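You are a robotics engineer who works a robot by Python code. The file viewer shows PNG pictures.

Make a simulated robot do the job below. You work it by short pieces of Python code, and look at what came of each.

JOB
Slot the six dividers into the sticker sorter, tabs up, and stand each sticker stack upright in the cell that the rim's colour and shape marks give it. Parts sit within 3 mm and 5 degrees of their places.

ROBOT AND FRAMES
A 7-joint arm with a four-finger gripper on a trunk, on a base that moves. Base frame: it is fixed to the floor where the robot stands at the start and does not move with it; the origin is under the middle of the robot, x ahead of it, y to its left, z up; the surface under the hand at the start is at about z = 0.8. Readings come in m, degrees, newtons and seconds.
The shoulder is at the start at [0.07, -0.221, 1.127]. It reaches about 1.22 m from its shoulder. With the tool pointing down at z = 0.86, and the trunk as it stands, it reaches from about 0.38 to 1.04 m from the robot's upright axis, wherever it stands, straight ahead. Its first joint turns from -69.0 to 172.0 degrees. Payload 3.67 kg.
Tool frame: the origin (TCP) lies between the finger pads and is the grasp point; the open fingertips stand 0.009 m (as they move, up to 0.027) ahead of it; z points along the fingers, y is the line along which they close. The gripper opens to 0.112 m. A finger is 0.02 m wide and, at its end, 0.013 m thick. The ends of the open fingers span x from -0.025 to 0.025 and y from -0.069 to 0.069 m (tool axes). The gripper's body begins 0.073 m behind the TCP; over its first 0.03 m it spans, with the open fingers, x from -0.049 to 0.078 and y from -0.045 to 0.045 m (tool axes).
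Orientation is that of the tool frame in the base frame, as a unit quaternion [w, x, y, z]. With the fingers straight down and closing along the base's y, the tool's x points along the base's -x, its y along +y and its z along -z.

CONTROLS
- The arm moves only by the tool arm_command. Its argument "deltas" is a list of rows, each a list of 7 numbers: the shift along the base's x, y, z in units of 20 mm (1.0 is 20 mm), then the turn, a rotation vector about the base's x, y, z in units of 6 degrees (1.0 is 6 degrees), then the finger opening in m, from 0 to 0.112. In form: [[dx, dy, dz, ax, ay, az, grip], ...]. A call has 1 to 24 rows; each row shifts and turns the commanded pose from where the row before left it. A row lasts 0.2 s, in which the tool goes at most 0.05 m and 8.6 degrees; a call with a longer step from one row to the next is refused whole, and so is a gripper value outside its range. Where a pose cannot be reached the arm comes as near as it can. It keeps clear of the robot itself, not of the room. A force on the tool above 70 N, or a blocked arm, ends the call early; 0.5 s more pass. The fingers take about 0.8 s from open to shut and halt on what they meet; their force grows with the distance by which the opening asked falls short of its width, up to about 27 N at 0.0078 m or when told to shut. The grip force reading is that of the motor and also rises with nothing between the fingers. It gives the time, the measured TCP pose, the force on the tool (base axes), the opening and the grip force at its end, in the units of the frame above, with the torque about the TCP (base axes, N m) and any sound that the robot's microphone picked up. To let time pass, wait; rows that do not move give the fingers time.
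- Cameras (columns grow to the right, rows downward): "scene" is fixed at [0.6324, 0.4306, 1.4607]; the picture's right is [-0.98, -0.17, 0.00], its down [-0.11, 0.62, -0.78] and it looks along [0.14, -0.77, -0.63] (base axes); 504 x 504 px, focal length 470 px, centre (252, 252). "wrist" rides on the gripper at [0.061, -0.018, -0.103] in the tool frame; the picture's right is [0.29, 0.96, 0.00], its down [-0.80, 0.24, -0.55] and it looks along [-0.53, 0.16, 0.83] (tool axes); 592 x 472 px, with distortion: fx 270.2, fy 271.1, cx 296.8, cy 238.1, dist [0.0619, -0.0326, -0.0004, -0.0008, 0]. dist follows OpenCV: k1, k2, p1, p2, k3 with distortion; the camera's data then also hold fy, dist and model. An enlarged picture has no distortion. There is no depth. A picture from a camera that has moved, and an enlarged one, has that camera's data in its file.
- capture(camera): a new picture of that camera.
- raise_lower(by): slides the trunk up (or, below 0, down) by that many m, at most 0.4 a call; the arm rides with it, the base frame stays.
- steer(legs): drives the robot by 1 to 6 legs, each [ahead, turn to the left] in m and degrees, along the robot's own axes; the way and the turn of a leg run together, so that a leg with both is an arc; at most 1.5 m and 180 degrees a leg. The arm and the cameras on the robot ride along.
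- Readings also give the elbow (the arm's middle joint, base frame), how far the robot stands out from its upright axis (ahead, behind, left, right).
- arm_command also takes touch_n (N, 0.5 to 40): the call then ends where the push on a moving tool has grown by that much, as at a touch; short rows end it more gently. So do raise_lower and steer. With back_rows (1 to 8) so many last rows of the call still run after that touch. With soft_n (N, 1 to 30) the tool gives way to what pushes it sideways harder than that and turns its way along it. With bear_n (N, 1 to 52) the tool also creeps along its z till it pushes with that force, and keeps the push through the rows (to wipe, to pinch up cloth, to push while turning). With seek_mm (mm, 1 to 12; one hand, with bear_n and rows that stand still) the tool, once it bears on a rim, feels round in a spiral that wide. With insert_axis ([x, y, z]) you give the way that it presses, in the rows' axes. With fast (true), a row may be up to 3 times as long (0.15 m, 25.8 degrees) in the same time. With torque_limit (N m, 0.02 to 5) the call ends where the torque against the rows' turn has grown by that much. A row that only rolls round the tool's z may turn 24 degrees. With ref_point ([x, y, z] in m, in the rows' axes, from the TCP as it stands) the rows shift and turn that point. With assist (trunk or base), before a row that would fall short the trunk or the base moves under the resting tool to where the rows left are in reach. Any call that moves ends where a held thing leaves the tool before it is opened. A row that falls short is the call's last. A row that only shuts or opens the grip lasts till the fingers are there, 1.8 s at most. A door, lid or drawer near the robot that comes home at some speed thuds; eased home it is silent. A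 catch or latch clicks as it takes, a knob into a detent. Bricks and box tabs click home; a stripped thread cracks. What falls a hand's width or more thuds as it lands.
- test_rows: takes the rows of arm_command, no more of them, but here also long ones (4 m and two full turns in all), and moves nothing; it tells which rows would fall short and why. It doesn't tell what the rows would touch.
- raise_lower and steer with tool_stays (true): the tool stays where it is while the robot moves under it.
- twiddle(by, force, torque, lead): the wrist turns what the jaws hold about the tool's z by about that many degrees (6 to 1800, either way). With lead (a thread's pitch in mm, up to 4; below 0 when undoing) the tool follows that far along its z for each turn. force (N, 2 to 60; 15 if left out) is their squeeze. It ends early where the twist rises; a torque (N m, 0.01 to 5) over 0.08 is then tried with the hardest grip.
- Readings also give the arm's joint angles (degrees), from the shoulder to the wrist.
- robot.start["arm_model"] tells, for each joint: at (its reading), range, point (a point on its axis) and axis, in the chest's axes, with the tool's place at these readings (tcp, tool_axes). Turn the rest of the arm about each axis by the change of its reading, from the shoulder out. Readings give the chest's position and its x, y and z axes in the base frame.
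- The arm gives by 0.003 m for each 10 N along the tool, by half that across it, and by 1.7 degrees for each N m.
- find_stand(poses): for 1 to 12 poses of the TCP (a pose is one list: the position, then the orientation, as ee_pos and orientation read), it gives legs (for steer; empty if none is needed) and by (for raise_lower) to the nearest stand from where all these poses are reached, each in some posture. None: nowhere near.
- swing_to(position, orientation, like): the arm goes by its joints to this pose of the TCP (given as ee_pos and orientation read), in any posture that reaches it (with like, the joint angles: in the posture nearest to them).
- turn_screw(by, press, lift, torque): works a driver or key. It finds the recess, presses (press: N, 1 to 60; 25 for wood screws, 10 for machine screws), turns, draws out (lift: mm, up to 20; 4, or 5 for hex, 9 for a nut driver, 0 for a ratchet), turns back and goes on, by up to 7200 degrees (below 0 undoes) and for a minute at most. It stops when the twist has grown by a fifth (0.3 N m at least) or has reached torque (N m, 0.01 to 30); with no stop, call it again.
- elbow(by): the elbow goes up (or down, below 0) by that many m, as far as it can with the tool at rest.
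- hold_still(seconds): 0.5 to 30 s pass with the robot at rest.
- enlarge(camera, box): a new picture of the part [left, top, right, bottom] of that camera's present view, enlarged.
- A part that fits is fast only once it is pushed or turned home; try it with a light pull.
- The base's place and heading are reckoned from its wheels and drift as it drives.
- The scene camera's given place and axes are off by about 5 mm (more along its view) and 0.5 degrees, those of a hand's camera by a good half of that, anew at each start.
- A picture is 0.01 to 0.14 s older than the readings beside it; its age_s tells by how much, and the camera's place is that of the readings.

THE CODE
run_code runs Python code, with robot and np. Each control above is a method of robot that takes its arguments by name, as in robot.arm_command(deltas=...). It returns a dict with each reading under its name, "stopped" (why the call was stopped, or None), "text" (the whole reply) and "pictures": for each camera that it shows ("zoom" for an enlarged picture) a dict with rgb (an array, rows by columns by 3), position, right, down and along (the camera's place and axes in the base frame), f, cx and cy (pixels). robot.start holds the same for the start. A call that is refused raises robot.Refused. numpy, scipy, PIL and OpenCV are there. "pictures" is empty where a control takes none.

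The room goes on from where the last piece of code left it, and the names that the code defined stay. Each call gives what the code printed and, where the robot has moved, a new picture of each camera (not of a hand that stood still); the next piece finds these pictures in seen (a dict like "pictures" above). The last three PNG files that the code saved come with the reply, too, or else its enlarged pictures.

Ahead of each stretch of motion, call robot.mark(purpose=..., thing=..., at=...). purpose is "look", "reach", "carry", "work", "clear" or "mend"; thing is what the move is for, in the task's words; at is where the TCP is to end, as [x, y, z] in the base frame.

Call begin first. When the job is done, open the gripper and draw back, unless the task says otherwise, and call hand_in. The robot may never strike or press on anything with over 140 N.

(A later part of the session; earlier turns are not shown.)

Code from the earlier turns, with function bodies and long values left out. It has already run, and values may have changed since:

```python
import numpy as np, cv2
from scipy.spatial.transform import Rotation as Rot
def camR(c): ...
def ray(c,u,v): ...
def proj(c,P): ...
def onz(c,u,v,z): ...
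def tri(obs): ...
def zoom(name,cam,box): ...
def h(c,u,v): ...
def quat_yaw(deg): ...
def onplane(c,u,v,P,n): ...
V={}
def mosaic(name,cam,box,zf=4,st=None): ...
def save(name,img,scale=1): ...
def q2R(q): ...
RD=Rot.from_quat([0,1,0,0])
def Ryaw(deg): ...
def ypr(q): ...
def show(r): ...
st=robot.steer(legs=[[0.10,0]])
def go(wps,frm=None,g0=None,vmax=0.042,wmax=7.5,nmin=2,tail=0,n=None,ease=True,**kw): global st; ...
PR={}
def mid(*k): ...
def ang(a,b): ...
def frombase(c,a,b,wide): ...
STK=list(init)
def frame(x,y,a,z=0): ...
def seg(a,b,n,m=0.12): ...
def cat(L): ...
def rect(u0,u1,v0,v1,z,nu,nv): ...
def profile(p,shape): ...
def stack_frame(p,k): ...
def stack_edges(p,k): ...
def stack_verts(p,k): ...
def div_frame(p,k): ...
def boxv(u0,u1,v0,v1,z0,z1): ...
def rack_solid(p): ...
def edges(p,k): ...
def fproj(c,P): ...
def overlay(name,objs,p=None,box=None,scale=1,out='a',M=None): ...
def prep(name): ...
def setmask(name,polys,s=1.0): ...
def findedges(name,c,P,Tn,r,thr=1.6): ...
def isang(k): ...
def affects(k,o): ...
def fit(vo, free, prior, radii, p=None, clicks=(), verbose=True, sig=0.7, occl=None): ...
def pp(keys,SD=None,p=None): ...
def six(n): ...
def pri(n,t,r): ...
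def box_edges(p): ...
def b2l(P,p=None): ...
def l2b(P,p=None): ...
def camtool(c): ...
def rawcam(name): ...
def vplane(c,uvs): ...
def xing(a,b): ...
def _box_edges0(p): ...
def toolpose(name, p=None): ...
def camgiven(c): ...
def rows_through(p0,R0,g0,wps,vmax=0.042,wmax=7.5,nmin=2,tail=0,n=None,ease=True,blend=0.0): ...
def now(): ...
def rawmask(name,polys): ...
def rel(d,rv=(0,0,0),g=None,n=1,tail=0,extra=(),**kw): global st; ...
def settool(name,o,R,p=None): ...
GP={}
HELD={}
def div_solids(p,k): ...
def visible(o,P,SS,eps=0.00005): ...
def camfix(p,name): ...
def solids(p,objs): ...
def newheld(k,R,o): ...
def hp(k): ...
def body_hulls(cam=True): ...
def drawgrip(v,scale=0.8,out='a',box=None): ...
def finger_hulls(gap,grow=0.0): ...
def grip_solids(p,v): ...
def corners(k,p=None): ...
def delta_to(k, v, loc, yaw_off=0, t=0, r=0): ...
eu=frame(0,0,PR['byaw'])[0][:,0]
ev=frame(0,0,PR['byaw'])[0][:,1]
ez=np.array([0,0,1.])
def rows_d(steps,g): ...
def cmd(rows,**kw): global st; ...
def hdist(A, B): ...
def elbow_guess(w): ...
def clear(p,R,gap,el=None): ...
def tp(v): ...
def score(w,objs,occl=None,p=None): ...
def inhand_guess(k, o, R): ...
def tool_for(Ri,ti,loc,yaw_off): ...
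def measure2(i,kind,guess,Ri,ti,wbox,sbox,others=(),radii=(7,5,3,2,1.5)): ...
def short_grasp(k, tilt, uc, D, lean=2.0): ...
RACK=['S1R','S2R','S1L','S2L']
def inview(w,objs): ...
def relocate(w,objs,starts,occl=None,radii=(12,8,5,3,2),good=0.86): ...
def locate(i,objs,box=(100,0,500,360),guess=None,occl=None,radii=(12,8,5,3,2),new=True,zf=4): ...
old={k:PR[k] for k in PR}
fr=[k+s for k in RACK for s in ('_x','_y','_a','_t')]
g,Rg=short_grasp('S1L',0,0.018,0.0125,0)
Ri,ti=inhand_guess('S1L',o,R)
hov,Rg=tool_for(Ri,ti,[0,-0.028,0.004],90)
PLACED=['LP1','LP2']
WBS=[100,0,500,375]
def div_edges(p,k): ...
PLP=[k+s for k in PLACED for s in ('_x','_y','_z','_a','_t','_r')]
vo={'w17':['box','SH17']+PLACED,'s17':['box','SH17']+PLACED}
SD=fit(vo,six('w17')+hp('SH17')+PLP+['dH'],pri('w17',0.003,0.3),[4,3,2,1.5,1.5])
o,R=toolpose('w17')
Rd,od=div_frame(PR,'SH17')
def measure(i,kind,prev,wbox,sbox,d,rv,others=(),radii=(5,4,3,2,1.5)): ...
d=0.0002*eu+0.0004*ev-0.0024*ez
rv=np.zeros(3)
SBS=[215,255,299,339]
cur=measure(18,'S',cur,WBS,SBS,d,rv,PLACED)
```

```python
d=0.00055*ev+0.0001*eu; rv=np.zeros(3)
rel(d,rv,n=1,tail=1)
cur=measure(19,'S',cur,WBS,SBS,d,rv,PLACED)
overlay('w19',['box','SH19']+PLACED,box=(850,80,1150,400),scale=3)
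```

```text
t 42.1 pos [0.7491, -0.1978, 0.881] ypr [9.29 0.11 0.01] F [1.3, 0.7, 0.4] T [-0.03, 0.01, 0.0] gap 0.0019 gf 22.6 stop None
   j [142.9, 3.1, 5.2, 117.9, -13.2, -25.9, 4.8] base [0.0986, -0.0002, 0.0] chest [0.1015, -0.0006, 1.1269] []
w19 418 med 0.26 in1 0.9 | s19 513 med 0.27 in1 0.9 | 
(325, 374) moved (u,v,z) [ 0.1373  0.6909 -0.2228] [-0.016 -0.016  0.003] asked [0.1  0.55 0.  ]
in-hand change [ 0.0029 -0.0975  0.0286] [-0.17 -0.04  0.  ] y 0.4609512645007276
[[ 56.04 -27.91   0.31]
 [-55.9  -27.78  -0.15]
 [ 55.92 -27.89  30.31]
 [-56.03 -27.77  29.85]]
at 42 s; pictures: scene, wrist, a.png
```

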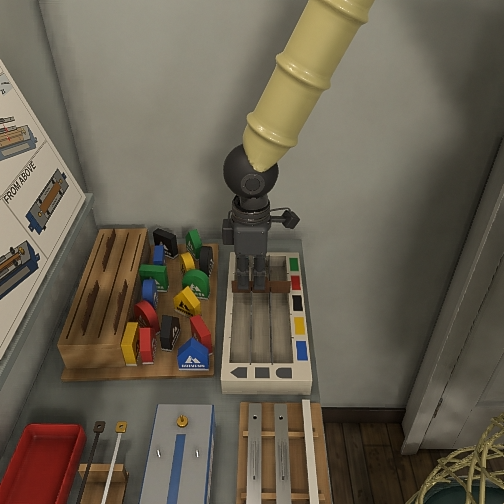

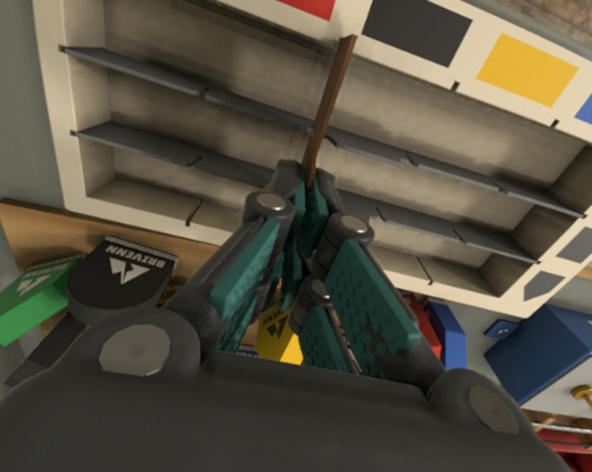

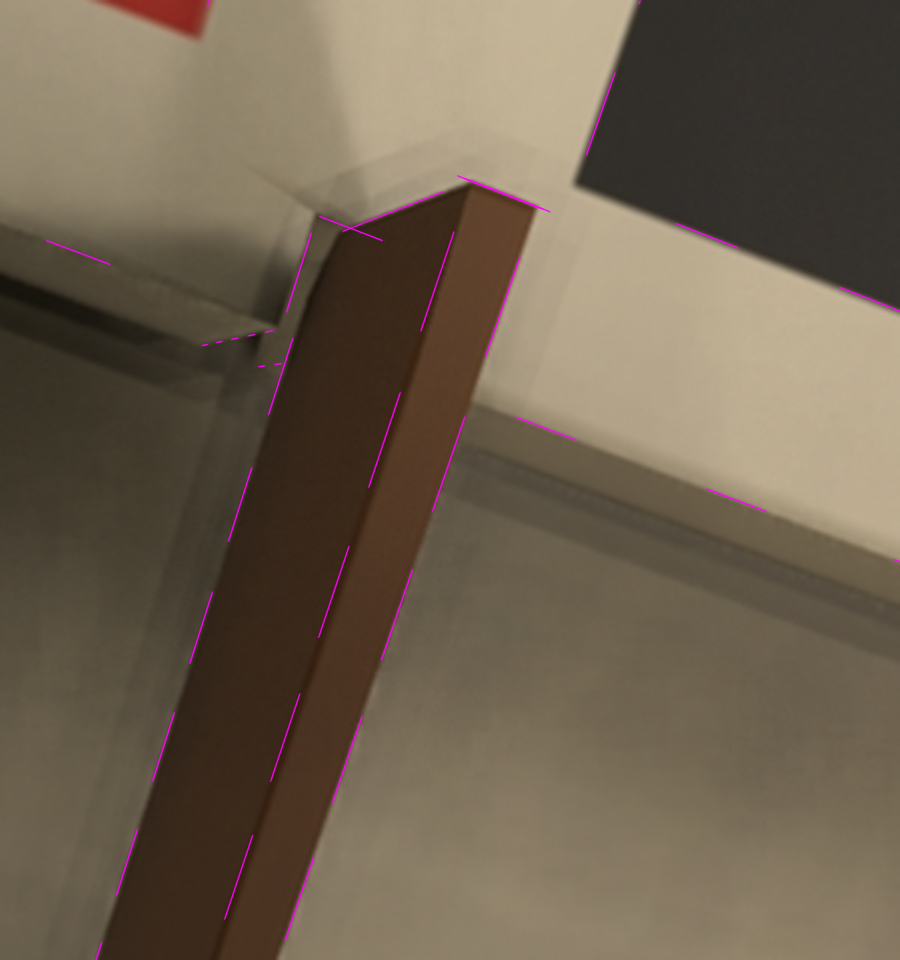

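```python
def insert(depth,first,touch=8):
    steps=[first-0.0008*ez,-0.0015*ez,-0.003*ez]; rest=depth-0.0053-0.0085
    steps+=[-rest/4*ez]*4+[-0.003*ez,-0.002*ez,-0.0015*ez,-0.001*ez,-0.001*ez]
    z0=st['ee_pos'][2]; cmd(rows_d(steps,0.0),touch_n=touch); print('down',z0-st['ee_pos'][2]); return (st['ee_pos'][2]-z0)*ez
robot.mark(purpose='work',thing='slot the first short divider',at=list(toolpose('w19')[0]-[0,0,0.03]))
d=insert(0.0317,-0.0001*ev)
cur=measure(20,'S',cur,WBS,SBS,d,np.zeros(3),PLACED)
overlay('s20',['box','SH20']+PLACED,box=(80,130,480,330),scale=3.6,out='b')
```

```text
t 44.7 pos [0.7491, -0.1972, 0.8502] ypr [ 9.29  0.24 -0.1 ] F [-1.2, -1.7, 3.5] T [-0.08, 0.04, -0.01] gap 0.0019 gf 22.7 stop None
   j [139.8, 2.5, 4.9, 117.6, -13.3, -23.2, 5.0] base [0.0986, -0.0002, 0.0] chest [0.1012, -0.0008, 1.127] []
down 0.03080000000000005
w20 287 med 0.43 in1 0.75 | s20 479 med 0.45 in1 0.78 | 
(179, 282) moved (u,v,z) [  0.0613  -0.275  -29.9871] [0.015 0.476 0.061] asked [  0.    0.  -30.8]
in-hand change [ 0.06   -0.0682 -0.2258] [-0.21 -0.2   0.15] y 0.3927598308006472
[[ 55.81 -28.19 -29.56]
 [-56.13 -27.88 -29.49]
 [ 55.83 -28.33   0.44]
 [-56.11 -28.02   0.51]]
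at 45 s; pictures: scene, wrist, b.png
```

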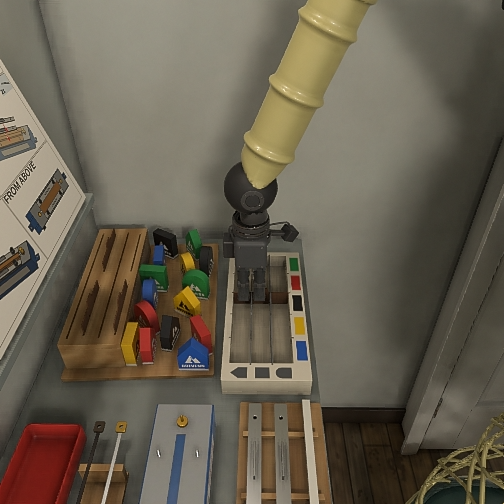

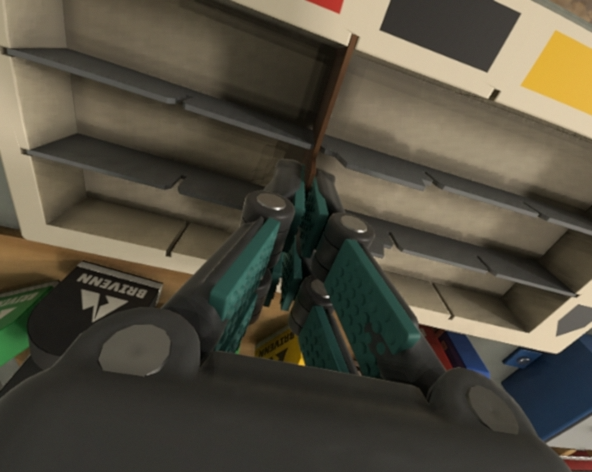

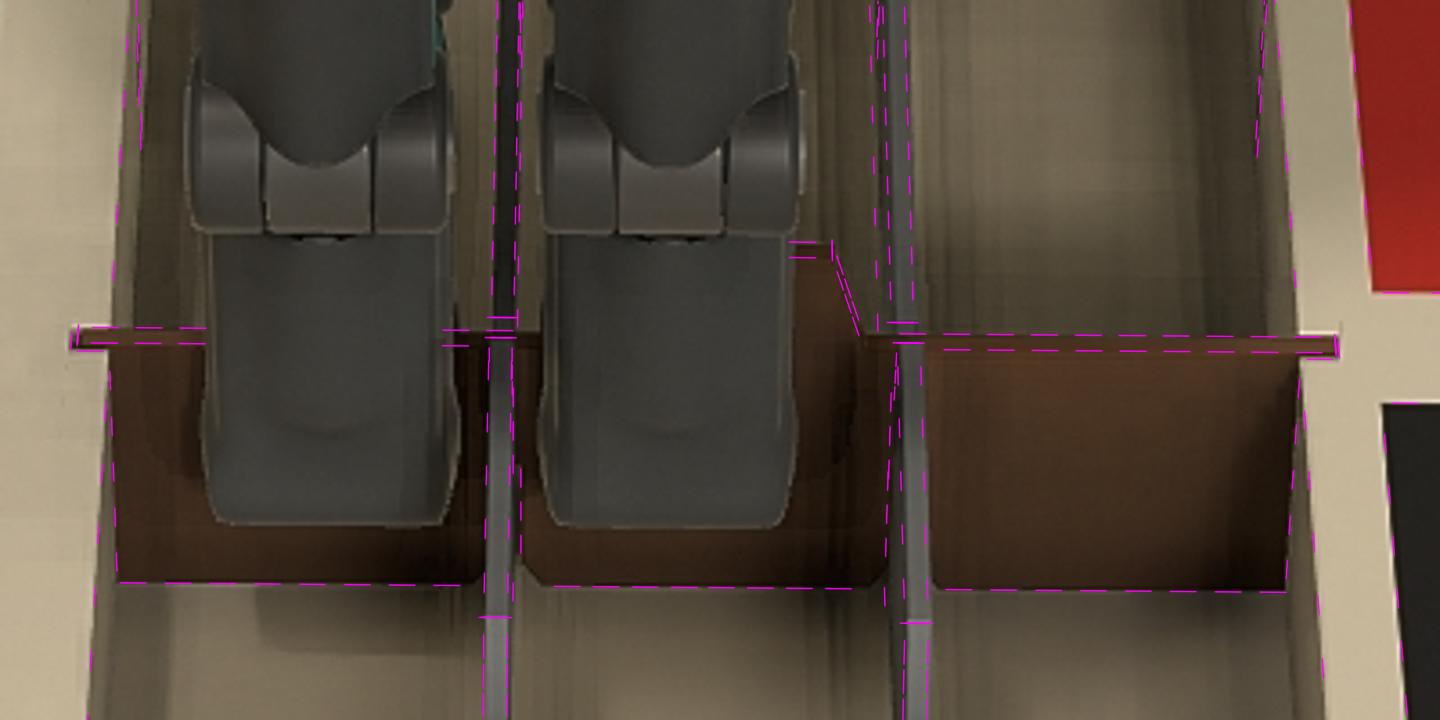

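```python
newheld('SP1',*div_frame(PR,'SH20'));PR['SP1_z']-=0.0002;PLACED.append('SP1')
def release_up(thing,o,gap=0.009,dirn=ez):
    robot.mark(purpose='clear',thing=thing,at=list(o+dirn*0.033))
    cmd([[0,0,0,0,0,0,gap]]+rows_d([0.005*dirn,0.012*dirn,0.016*dirn],gap)); return o+dirn*0.0325
o,R=tp('w20'); o=release_up('first short divider',o)
g,Rg=short_grasp('S2L',0,0.0175,0.011,0)
robot.mark(purpose='reach',thing='second short divider',at=list(g))
go([(o+[0.02,-0.003,0.03],Ryaw(0),0.016),(g+[-0.03,0.006,0.045],Rg,0.016),(g+[0,0,0.032],Rg,0.016,0.03),(g,Rg,0.016,0.014)],frm=(o,R),tail=1,wmax=8.1)
RACK=['S1R','S2R','S2L']
o,R=locate(21,RACK+STK,box=(0,0,440,360),guess=(g,Rg)); overlay('w21',RACK+STK,scale=0.6)
```

```text
t 46.0 pos [0.7483, -0.1986, 0.8823] ypr [ 9.87  0.12 -0.1 ] F [0.0, 0.2, 0.2] T [-0.02, 0.01, 0.04] gap 0.0081 gf 0.1 stop None
   j [143.1, 3.1, 5.2, 117.9, -13.2, -26.2, 4.3] base [0.0986, -0.0002, 0.0] chest [0.1013, -0.0007, 1.1269] []
t 49.5 pos [1.0482, -0.2501, 0.9007] ypr [-77.82  -0.41   0.04] F [-0.7, 0.3, 0.2] T [0.01, -0.01, 0.02] gap 0.0159 gf 0.1 stop None
   j [120.6, -6.2, -13.1, 66.3, 16.9, -56.2, 66.7] base [0.0986, -0.0002, 0.0] chest [0.1016, -0.0006, 1.1273] []
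   rows 17 err mm [-0.66 -2.41 -1.97] deg [-0.39 -0.12  0.19]
w21 inliers (114, 152) tool [ 1.0486 -0.2478  0.9014] [-77.88  -0.37   0.07] vs reading [0.4 2.3 0.7]
   vs plan [-0.28 -0.11 -1.24] [-0.34 -0.14  0.13]
at 50 s; pictures: scene, wrist, a.png
```

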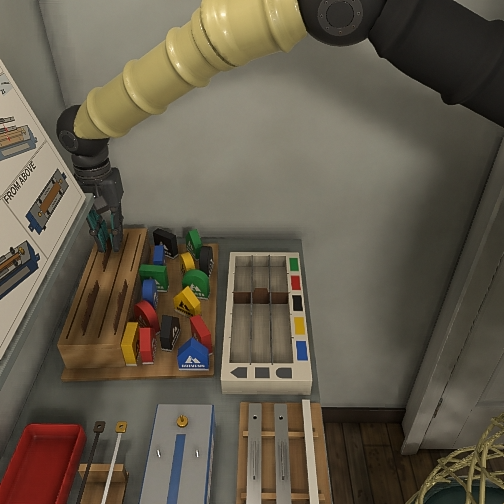

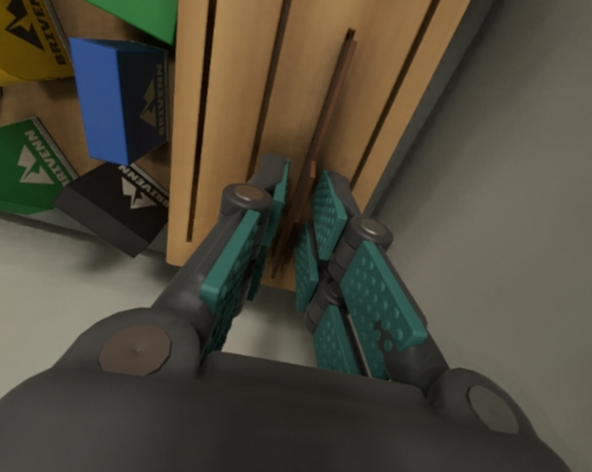

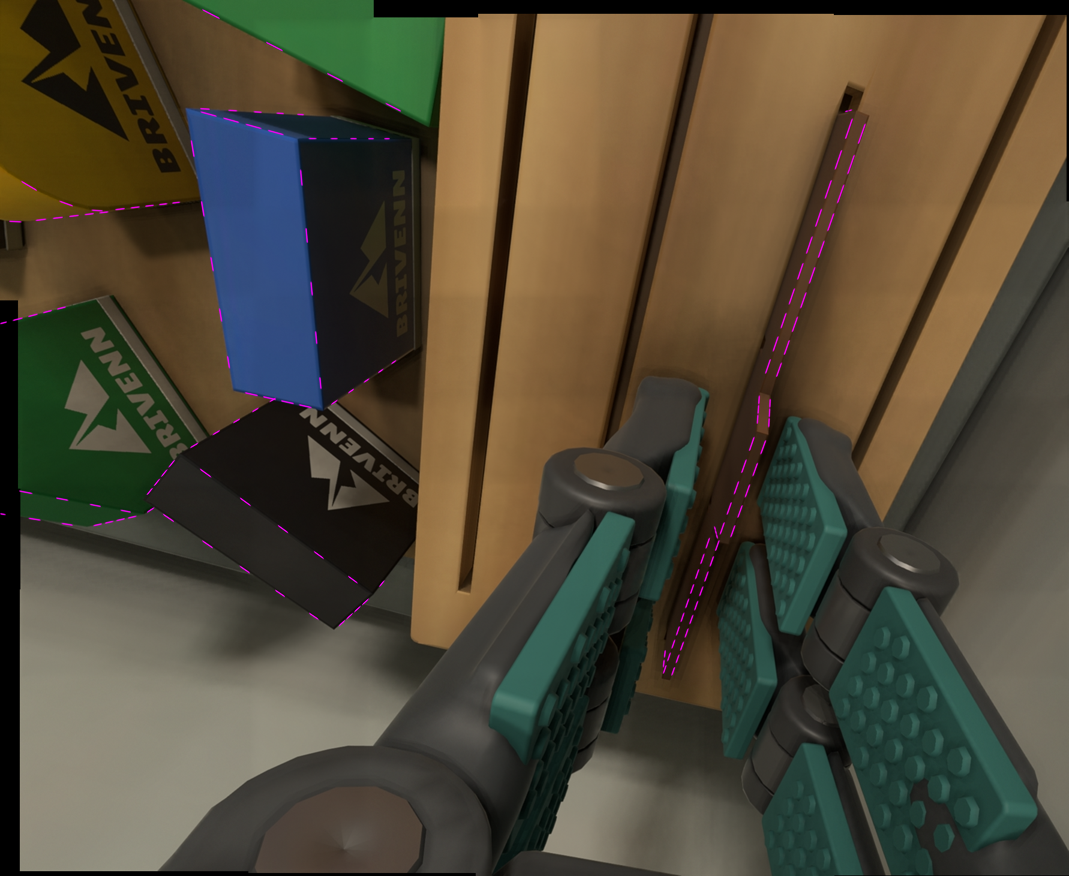

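```python
cmd([[0,0,0,0,0,0,0.0]]*2)
assert 0.001<st['finger_gap']<0.003
Ri,ti=inhand_guess('S2L',o,R); hov,Rg=tool_for(Ri,ti,[0,0.028,0.003],90); print(hov,(Rg*RD.inv()).as_euler('ZYX',degrees=True),b2l(hov)*1000)
robot.mark(purpose='carry',thing='second short divider',at=list(hov-[0,0,0.032]))
go([(o+ez*0.016,R,0.0,0.009),(o+ez*0.046+[-0.01,0,0],R,0.0,0.024),(hov+[0.025,-0.008,0.052],Rg,0.0),(hov+[0,0,0.022],Rg,0.0,0.025),(hov,Rg,0.0,0.012)],frm=(o,R),tail=1,wmax=8)
SBS=[215,270,299,354]
cur=measure2(22,'S',(hov,Rg),Ri,ti,WBS,SBS,PLACED)
overlay('s22',['box','SH22']+PLACED,box=(60,120,500,320),scale=3.2,out='b')
```

```text
t 50.3 pos [1.0486, -0.2503, 0.9012] ypr [-77.82  -0.41   0.04] F [0.6, 0.2, -0.4] T [0.0, -0.03, -0.02] gap 0.0024 gf 22.8 stop None
   j [120.6, -6.2, -13.1, 66.3, 16.9, -56.3, 66.7] base [0.0986, -0.0002, 0.0] chest [0.1016, -0.0007, 1.1273] []
[ 0.7395 -0.1418  0.8844] [ 9.4767 -0.3662 -0.    ] [17.5438 27.6    45.2569]
t 54.4 pos [0.7383, -0.1421, 0.8838] ypr [ 9.4  -0.57 -0.05] F [0.4, 0.6, 0.4] T [-0.02, 0.01, -0.02] gap 0.0024 gf 22.8 stop None
   j [143.7, -1.5, 8.7, 118.8, -9.7, -24.9, 7.0] base [0.0986, -0.0002, 0.0] chest [0.1015, -0.0007, 1.1273] []
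   rows 20 err mm [-1.2  -0.26 -0.57] deg [-0.01 -0.21 -0.07]
w22 inliers (273, 437) tool [ 0.7409 -0.1422  0.8848] [ 9.56 -0.19 -0.03] vs reading [ 2.6 -0.1  1. ]
   vs plan [ 1.44 -0.32  0.4 ] [-0.06  0.16  0.08]
w22 451 med 0.52 in1 0.74 | s22 507 med 0.45 in1 0.79 | 
in-hand change [ 0.0814 -0.0455 -0.4049] [-0.08 -0.16  0.03]
SH22_x=723.43(0.03)  SH22_y=-144.75(0.04)  SH22_z=872.98(0.06)  SH22_a=99.52(0.05)  SH22_t=-0.06(0.06)  SH22_r=0.04(0.07)
[[ 57.17  27.45   3.83]
 [-54.78  27.36   3.91]
 [ 57.19  27.41  33.83]
 [-54.76  27.33  33.91]]
at 54 s; pictures: scene, wrist, b.png
```

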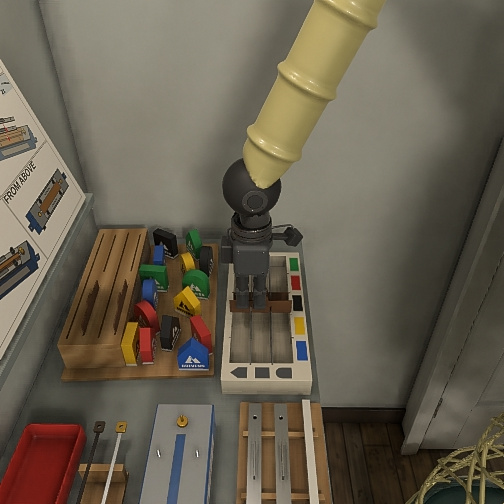

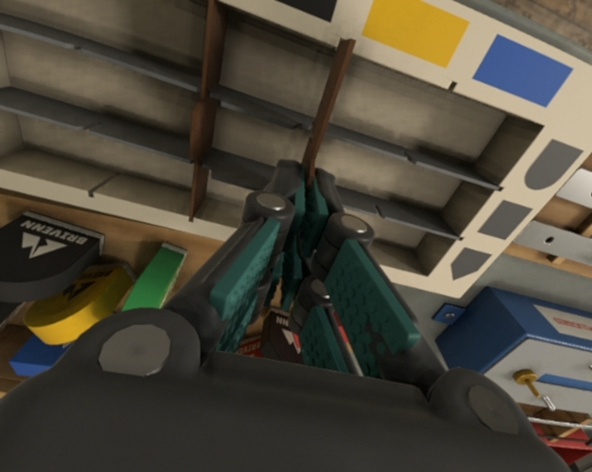

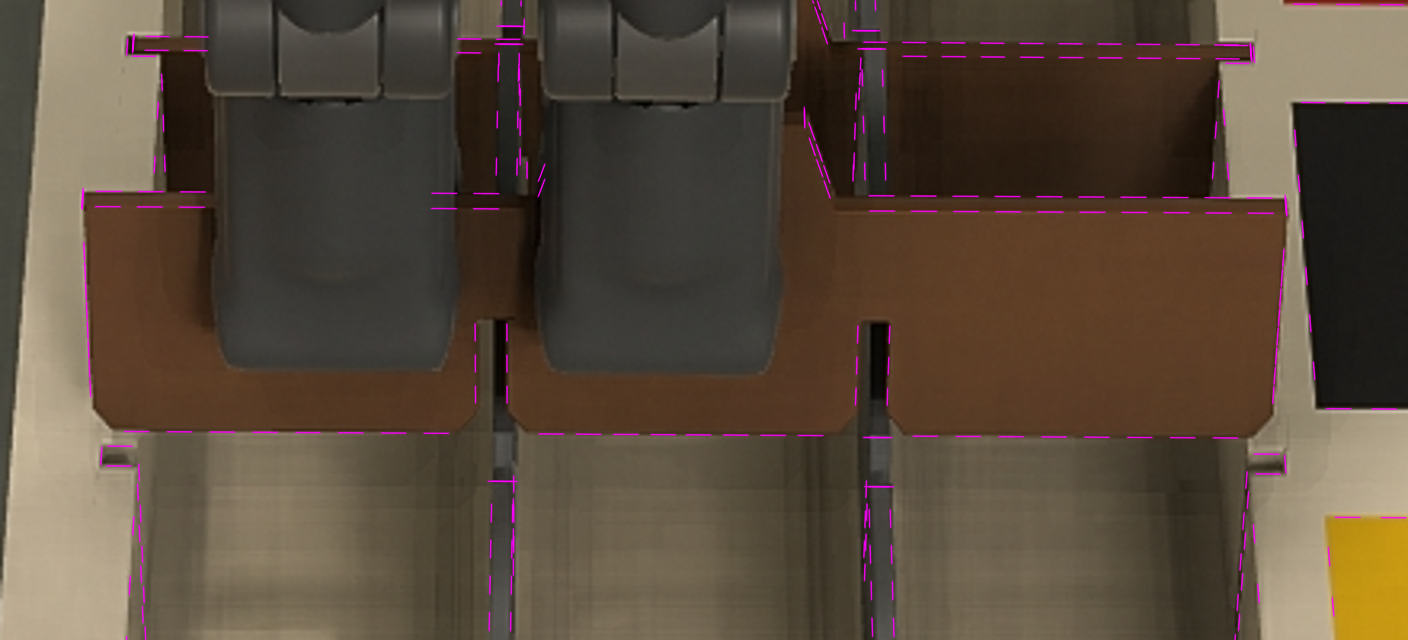

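```python
def refine(cur,radii=(5,4,3,2,1.5)):
    w,k=cur; s='s'+w[1:]; vo={w:['box',k]+PLACED}
    if s in V: vo[s]=['box',k]+PLACED
    fr=[q for a in PLACED for q in hp(a)]
    pr=pri(w,0.003,0.3); pr.update({q:(PR[q],0.3 if isang(q) else 0.0005) for q in hp(k)+fr})
    fit({w:['box']},six(w),pri(w,0.003,0.3),[5,3,2],occl={w:vo[w]},verbose=False)
    SD=fit(vo,six(w)+hp(k)+fr,pr,radii); o,R=toolpose(w); Rd,od=div_frame(PR,k)
    print('in hand',(od-o)@R*1000,'normal in tool',R.T@Rd[:,0]); print(corners(k).round(2))
refine(cur)
for a in PLACED: print(a,corners(a).round(2).tolist())
overlay('w22',['box','SH22']+PLACED,scale=0.8)
```

```text
w22 481 med 0.22 in1 0.91 | s22 509 med 0.24 in1 0.88 | 
in hand [17.6487  0.3574 11.552 ] normal in tool [ 0.0007  1.     -0.0019]
[[ 57.06  27.58   4.02]
 [-54.88  27.39   3.9 ]
 [ 57.03  27.57  34.02]
 [-54.91  27.37  33.9 ]]
LP1 [[-18.25, -141.77, -29.82], [-17.82, 142.05, -29.8], [-18.26, -141.78, 0.18], [-17.83, 142.05, 0.2]]
LP2 [[17.75, -141.88, -29.69], [18.29, 141.95, -29.8], [17.67, -141.86, 0.31], [18.22, 141.96, 0.2]]
SP1 [[55.55, -28.23, -29.79], [-56.39, -28.02, -29.66], [55.59, -28.24, 0.21], [-56.36, -28.04, 0.34]]
at 54 s; pictures: a.png
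```

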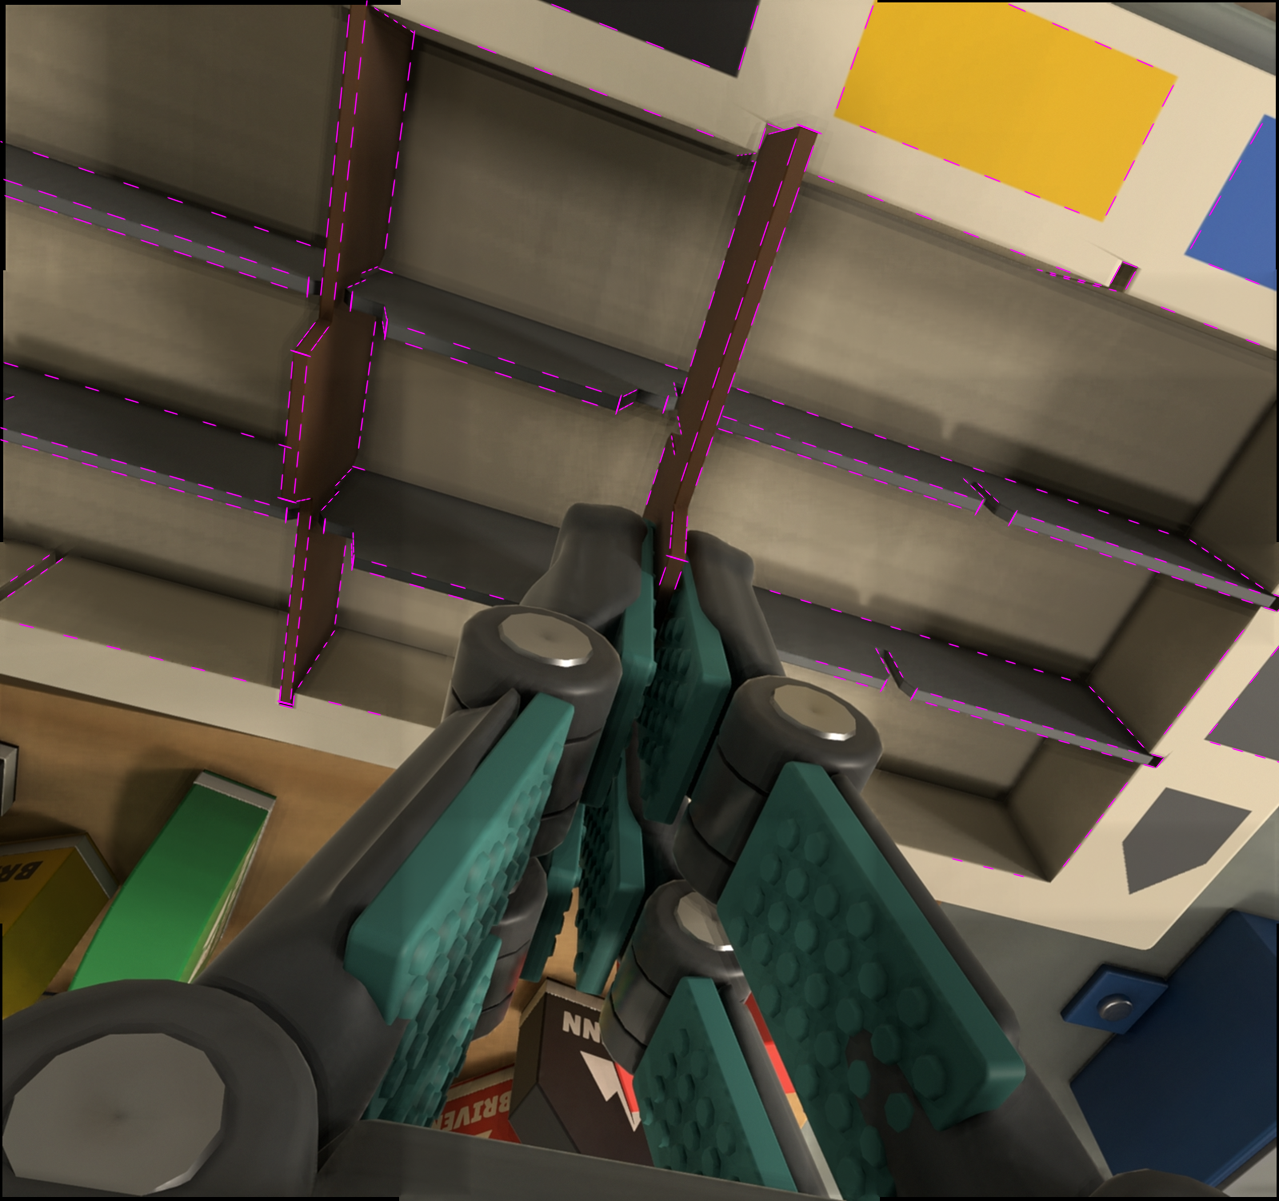

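```python
d=-0.0011*eu+0.0006*ev-0.0028*ez; rv=np.array([0,0,-0.08])
rel(d,rv,n=1,tail=2)
cur=measure(23,'S',cur,WBS,SBS,d,rv,PLACED); refine(cur,(2,1.5))
overlay('s23',['box','SH23']+PLACED,box=(60,120,500,320),scale=3.2,out='b')
```

```text
t 55.1 pos [0.7384, -0.1431, 0.8819] ypr [ 9.4  -0.57 -0.05] F [0.0, -0.4, -0.5] T [-0.02, -0.04, 0.03] gap 0.0024 gf 22.6 stop None
   j [143.5, -1.6, 8.7, 119.0, -9.7, -24.4, 7.1] base [0.0986, -0.0002, 0.0] chest [0.1015, -0.0007, 1.1273] []
w23 466 med 0.24 in1 0.9 | s23 497 med 0.24 in1 0.9 | 
(363, 433) moved (u,v,z) [-1.0882  0.792  -3.8713] [-0.042 -0.028 -0.008] asked [-1.1  0.6 -2.8]
in-hand change [0.0139 0.0309 0.1847] [ 0.02 -0.02  0.01] y 0.38834020661140434
[[ 55.99  28.35  -0.01]
 [-55.96  28.19  -0.2 ]
 [ 55.94  28.36  29.99]
 [-56.01  28.2   29.8 ]]
w23 468 med 0.24 in1 0.89 | s23 497 med 0.24 in1 0.9 | 
in hand [17.6608  0.3851 11.7018] normal in tool [ 0.0006  1.     -0.0017]
[[ 55.99  28.36   0.02]
 [-55.95  28.19  -0.21]
 [ 55.93  28.38  30.02]
 [-56.02  28.21  29.79]]
at 55 s; pictures: scene, wrist, b.png
```

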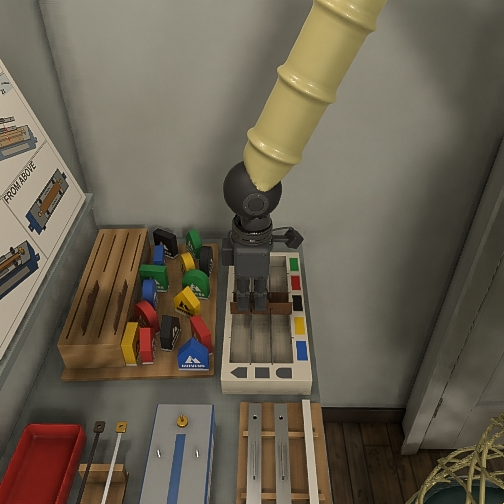

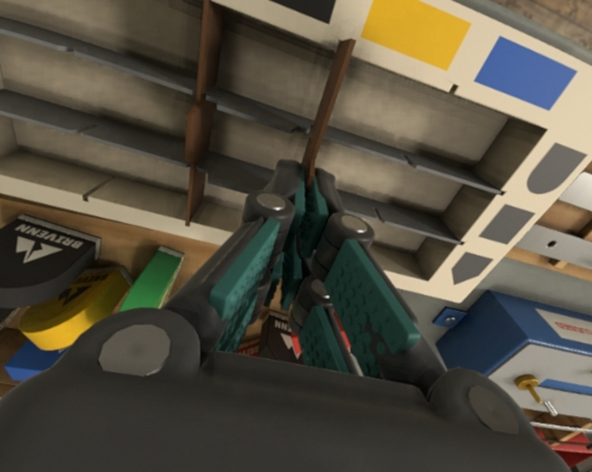

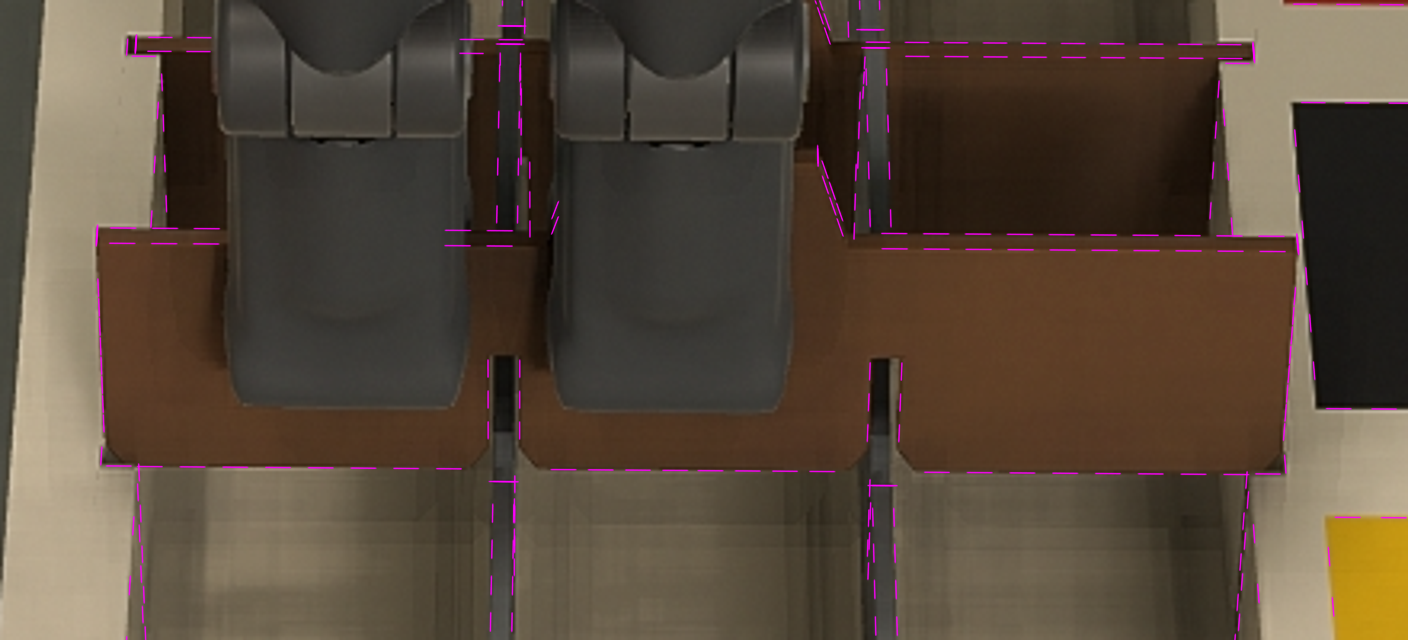

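```python
def insert(depth,first,touch=8):
    steps=[first,-0.0008*ez,-0.0015*ez,-0.003*ez]; rest=depth-0.0053-0.0085
    steps+=[-rest/4*ez]*4+[-0.003*ez,-0.002*ez,-0.0015*ez,-0.001*ez,-0.001*ez]
    z0=st['ee_pos'][2]; cmd(rows_d(steps,0.0),touch_n=touch); print('down',z0-st['ee_pos'][2]); return (st['ee_pos'][2]-z0)*ez
robot.mark(purpose='work',thing='slot the second short divider',at=list(toolpose('w23')[0]-[0,0,0.03]))
d=insert(0.0312,-0.0005*ev)
cur=measure(24,'S',cur,WBS,SBS,d,np.zeros(3),PLACED); refine(cur,(3,2,1.5))
overlay('s24',['box','SH24']+PLACED,box=(60,140,500,360),scale=3.2,out='b')
```

```text
t 57.9 pos [0.7381, -0.1423, 0.8525] ypr [ 9.4  -0.46 -0.04] F [-0.3, -0.4, 0.8] T [0.0, 0.03, -0.01] gap 0.0024 gf 22.8 stop None
   j [140.5, -2.2, 8.2, 118.7, -9.8, -21.7, 7.2] base [0.0986, -0.0002, 0.0] chest [0.1015, -0.0006, 1.1273] []
down 0.02939999999999998
w24 350 med 0.48 in1 0.76 | s24 448 med 0.36 in1 0.86 | 
(239, 344) moved (u,v,z) [  0.0842  -0.5937 -29.6308] [ 0.097  0.149 -0.062] asked [  0.    0.  -29.4]
in-hand change [ 0.152   0.0341 -0.3109] [-0.05  0.05  0.08] y 0.4192211824323434
[[ 55.8   27.8  -29.43]
 [-56.15  27.91 -29.32]
 [ 55.83  27.73   0.57]
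 [-56.11  27.84   0.68]]
w24 384 med 0.33 in1 0.84 | s24 460 med 0.26 in1 0.93 | 
in hand [17.7957  0.4124 11.4848] normal in tool [-0.0019  1.     -0.0021]
[[ 55.5   27.76 -29.46]
 [-56.45  27.85 -29.32]
 [ 55.53  27.74   0.54]
 [-56.41  27.84   0.68]]
at 58 s; pictures: scene, wrist, b.png
```

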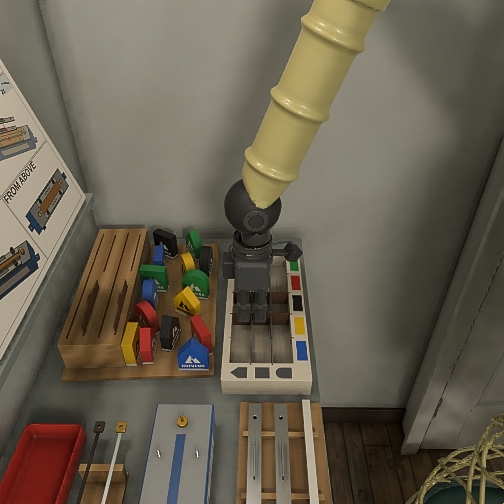

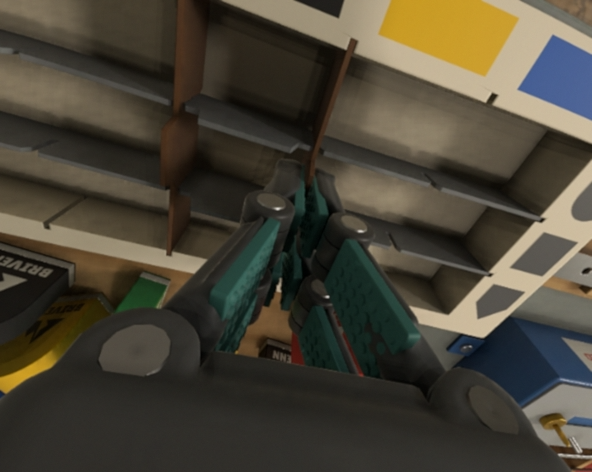

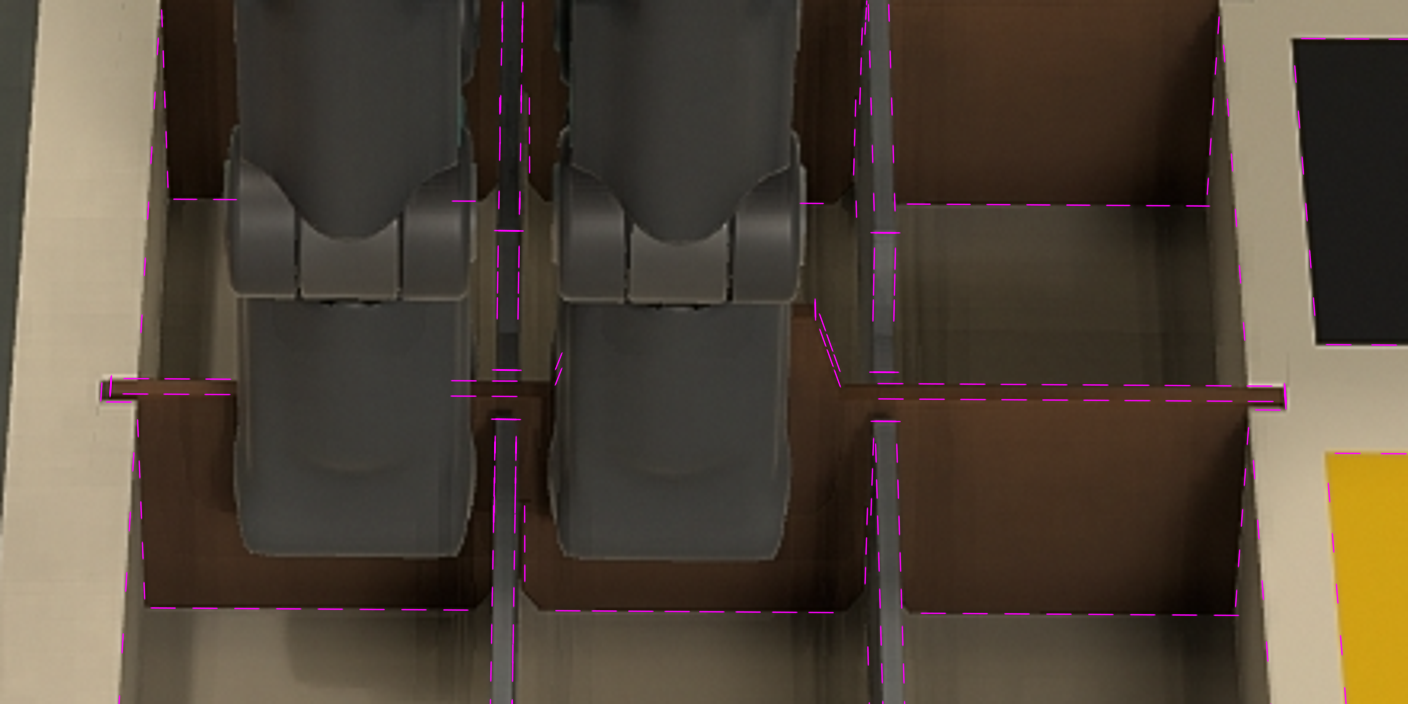

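```python
newheld('SP2',*div_frame(PR,'SH24'));PR['SP2_z']-=0.0004;PLACED.append('SP2')
def short_grasp(k,tilt,uc,D,flip=False):
    Rd,od=div_frame(PR,k); a=PR[k+'_a']; rn=frame(0,0,a)[0][:,0]; rl=frame(0,0,a)[0][:,1]
    piv=od+Rd@[0,0,-0.024]
    R=Rot.from_rotvec(np.radians(tilt)*rn)*Ryaw(a+(90 if flip else -90))
    tip=piv-uc*rl+(0.024-D)*ez
    return tip-R.apply([0.0003,0.0004,0.0245]),R
def checkpath(o,R,wps,gap,**kw):
    rows=rows_through(o,R,gap,wps,**kw); p=np.array(o,float); worst=[]
    for i,r in enumerate(rows):
        p=p+np.array(r[:3])*0.02; R=Rot.from_rotvec(np.radians(np.array(r[3:6])*6))*R
        if p[0]>0.8: worst.append((i,)+clear(p,R,gap)[0])
    print(len(rows),'rows; tightest',sorted(worst,key=lambda x:x[2])[:3]); print(robot.test_rows(deltas=rows)['text'])
    return min(w[2] for w in worst)
o,R=tp('w24')
g,Rg=short_grasp('S1R',13,0.0173,0.007,True)
wps=[(o+[0.012,0,0.055],Ryaw(16),0.016),(g+[-0.05,-0.012,0.045],Rg,0.016),(g+[0,0,0.032],Rg,0.016,0.03),(g,Rg,0.016,0.014)]
m=checkpath(o+[0,0,0.0325],R,wps,0.016,wmax=8.1,tail=1); assert m>=15
o=release_up('second short divider',o)
robot.mark(purpose='reach',thing='third short divider',at=list(g))
go(wps,frm=(o,R),tail=1,wmax=8.1)
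RACK=['S1R','S2R']
o,R=locate(25,RACK+STK,box=(100,0,592,360),guess=(g,Rg)); overlay('w25',RACK+STK,scale=0.6)
```

```text
18 rows; tightest [(13, 'neck-shelf', 29), (12, 'neck-shelf', 31), (14, 'neck-shelf', 32)]
every row is in reach
t 59.2 pos [0.7382, -0.1421, 0.885] ypr [ 9.4  -0.57 -0.05] F [0.3, 0.5, 0.6] T [-0.01, 0.01, 0.02] gap 0.0081 gf 0.1 stop None
   j [143.9, -1.6, 8.8, 119.1, -9.4, -24.7, 7.0] base [0.0986, -0.0002, 0.0] chest [0.1015, -0.0006, 1.1272] []
t 62.9 pos [0.8975, -0.1209, 0.9491] ypr [ 91.5  -11.79   1.23] F [0.9, -1.3, -0.6] T [0.03, 0.02, 0.02] gap 0.0157 gf 0.1 stop stopped in row 13: the arm was blocked (forearm on something outside); the commanded pose is now the measured one
   j [131.1, 20.2, 29.4, 94.1, -31.0, -49.0, -63.5] base [0.0987, -0.0002, -0.1] chest [0.1016, -0.0008, 1.1273] []
   rows 18 err mm [-69.18 -13.96  42.99] deg [ -1.34   1.05 -10.17]
w25 inliers (188, 254) tool [ 0.8978 -0.1183  0.9495] [ 91.59 -11.58   1.19] vs reading [0.3 2.6 0.4]
   vs plan [-68.91 -11.32  43.43] [ -1.55   0.99 -10.09]
at 63 s; hardest press of base, trunk or arm so far: 35 N; pictures: scene, wrist, a.png
```

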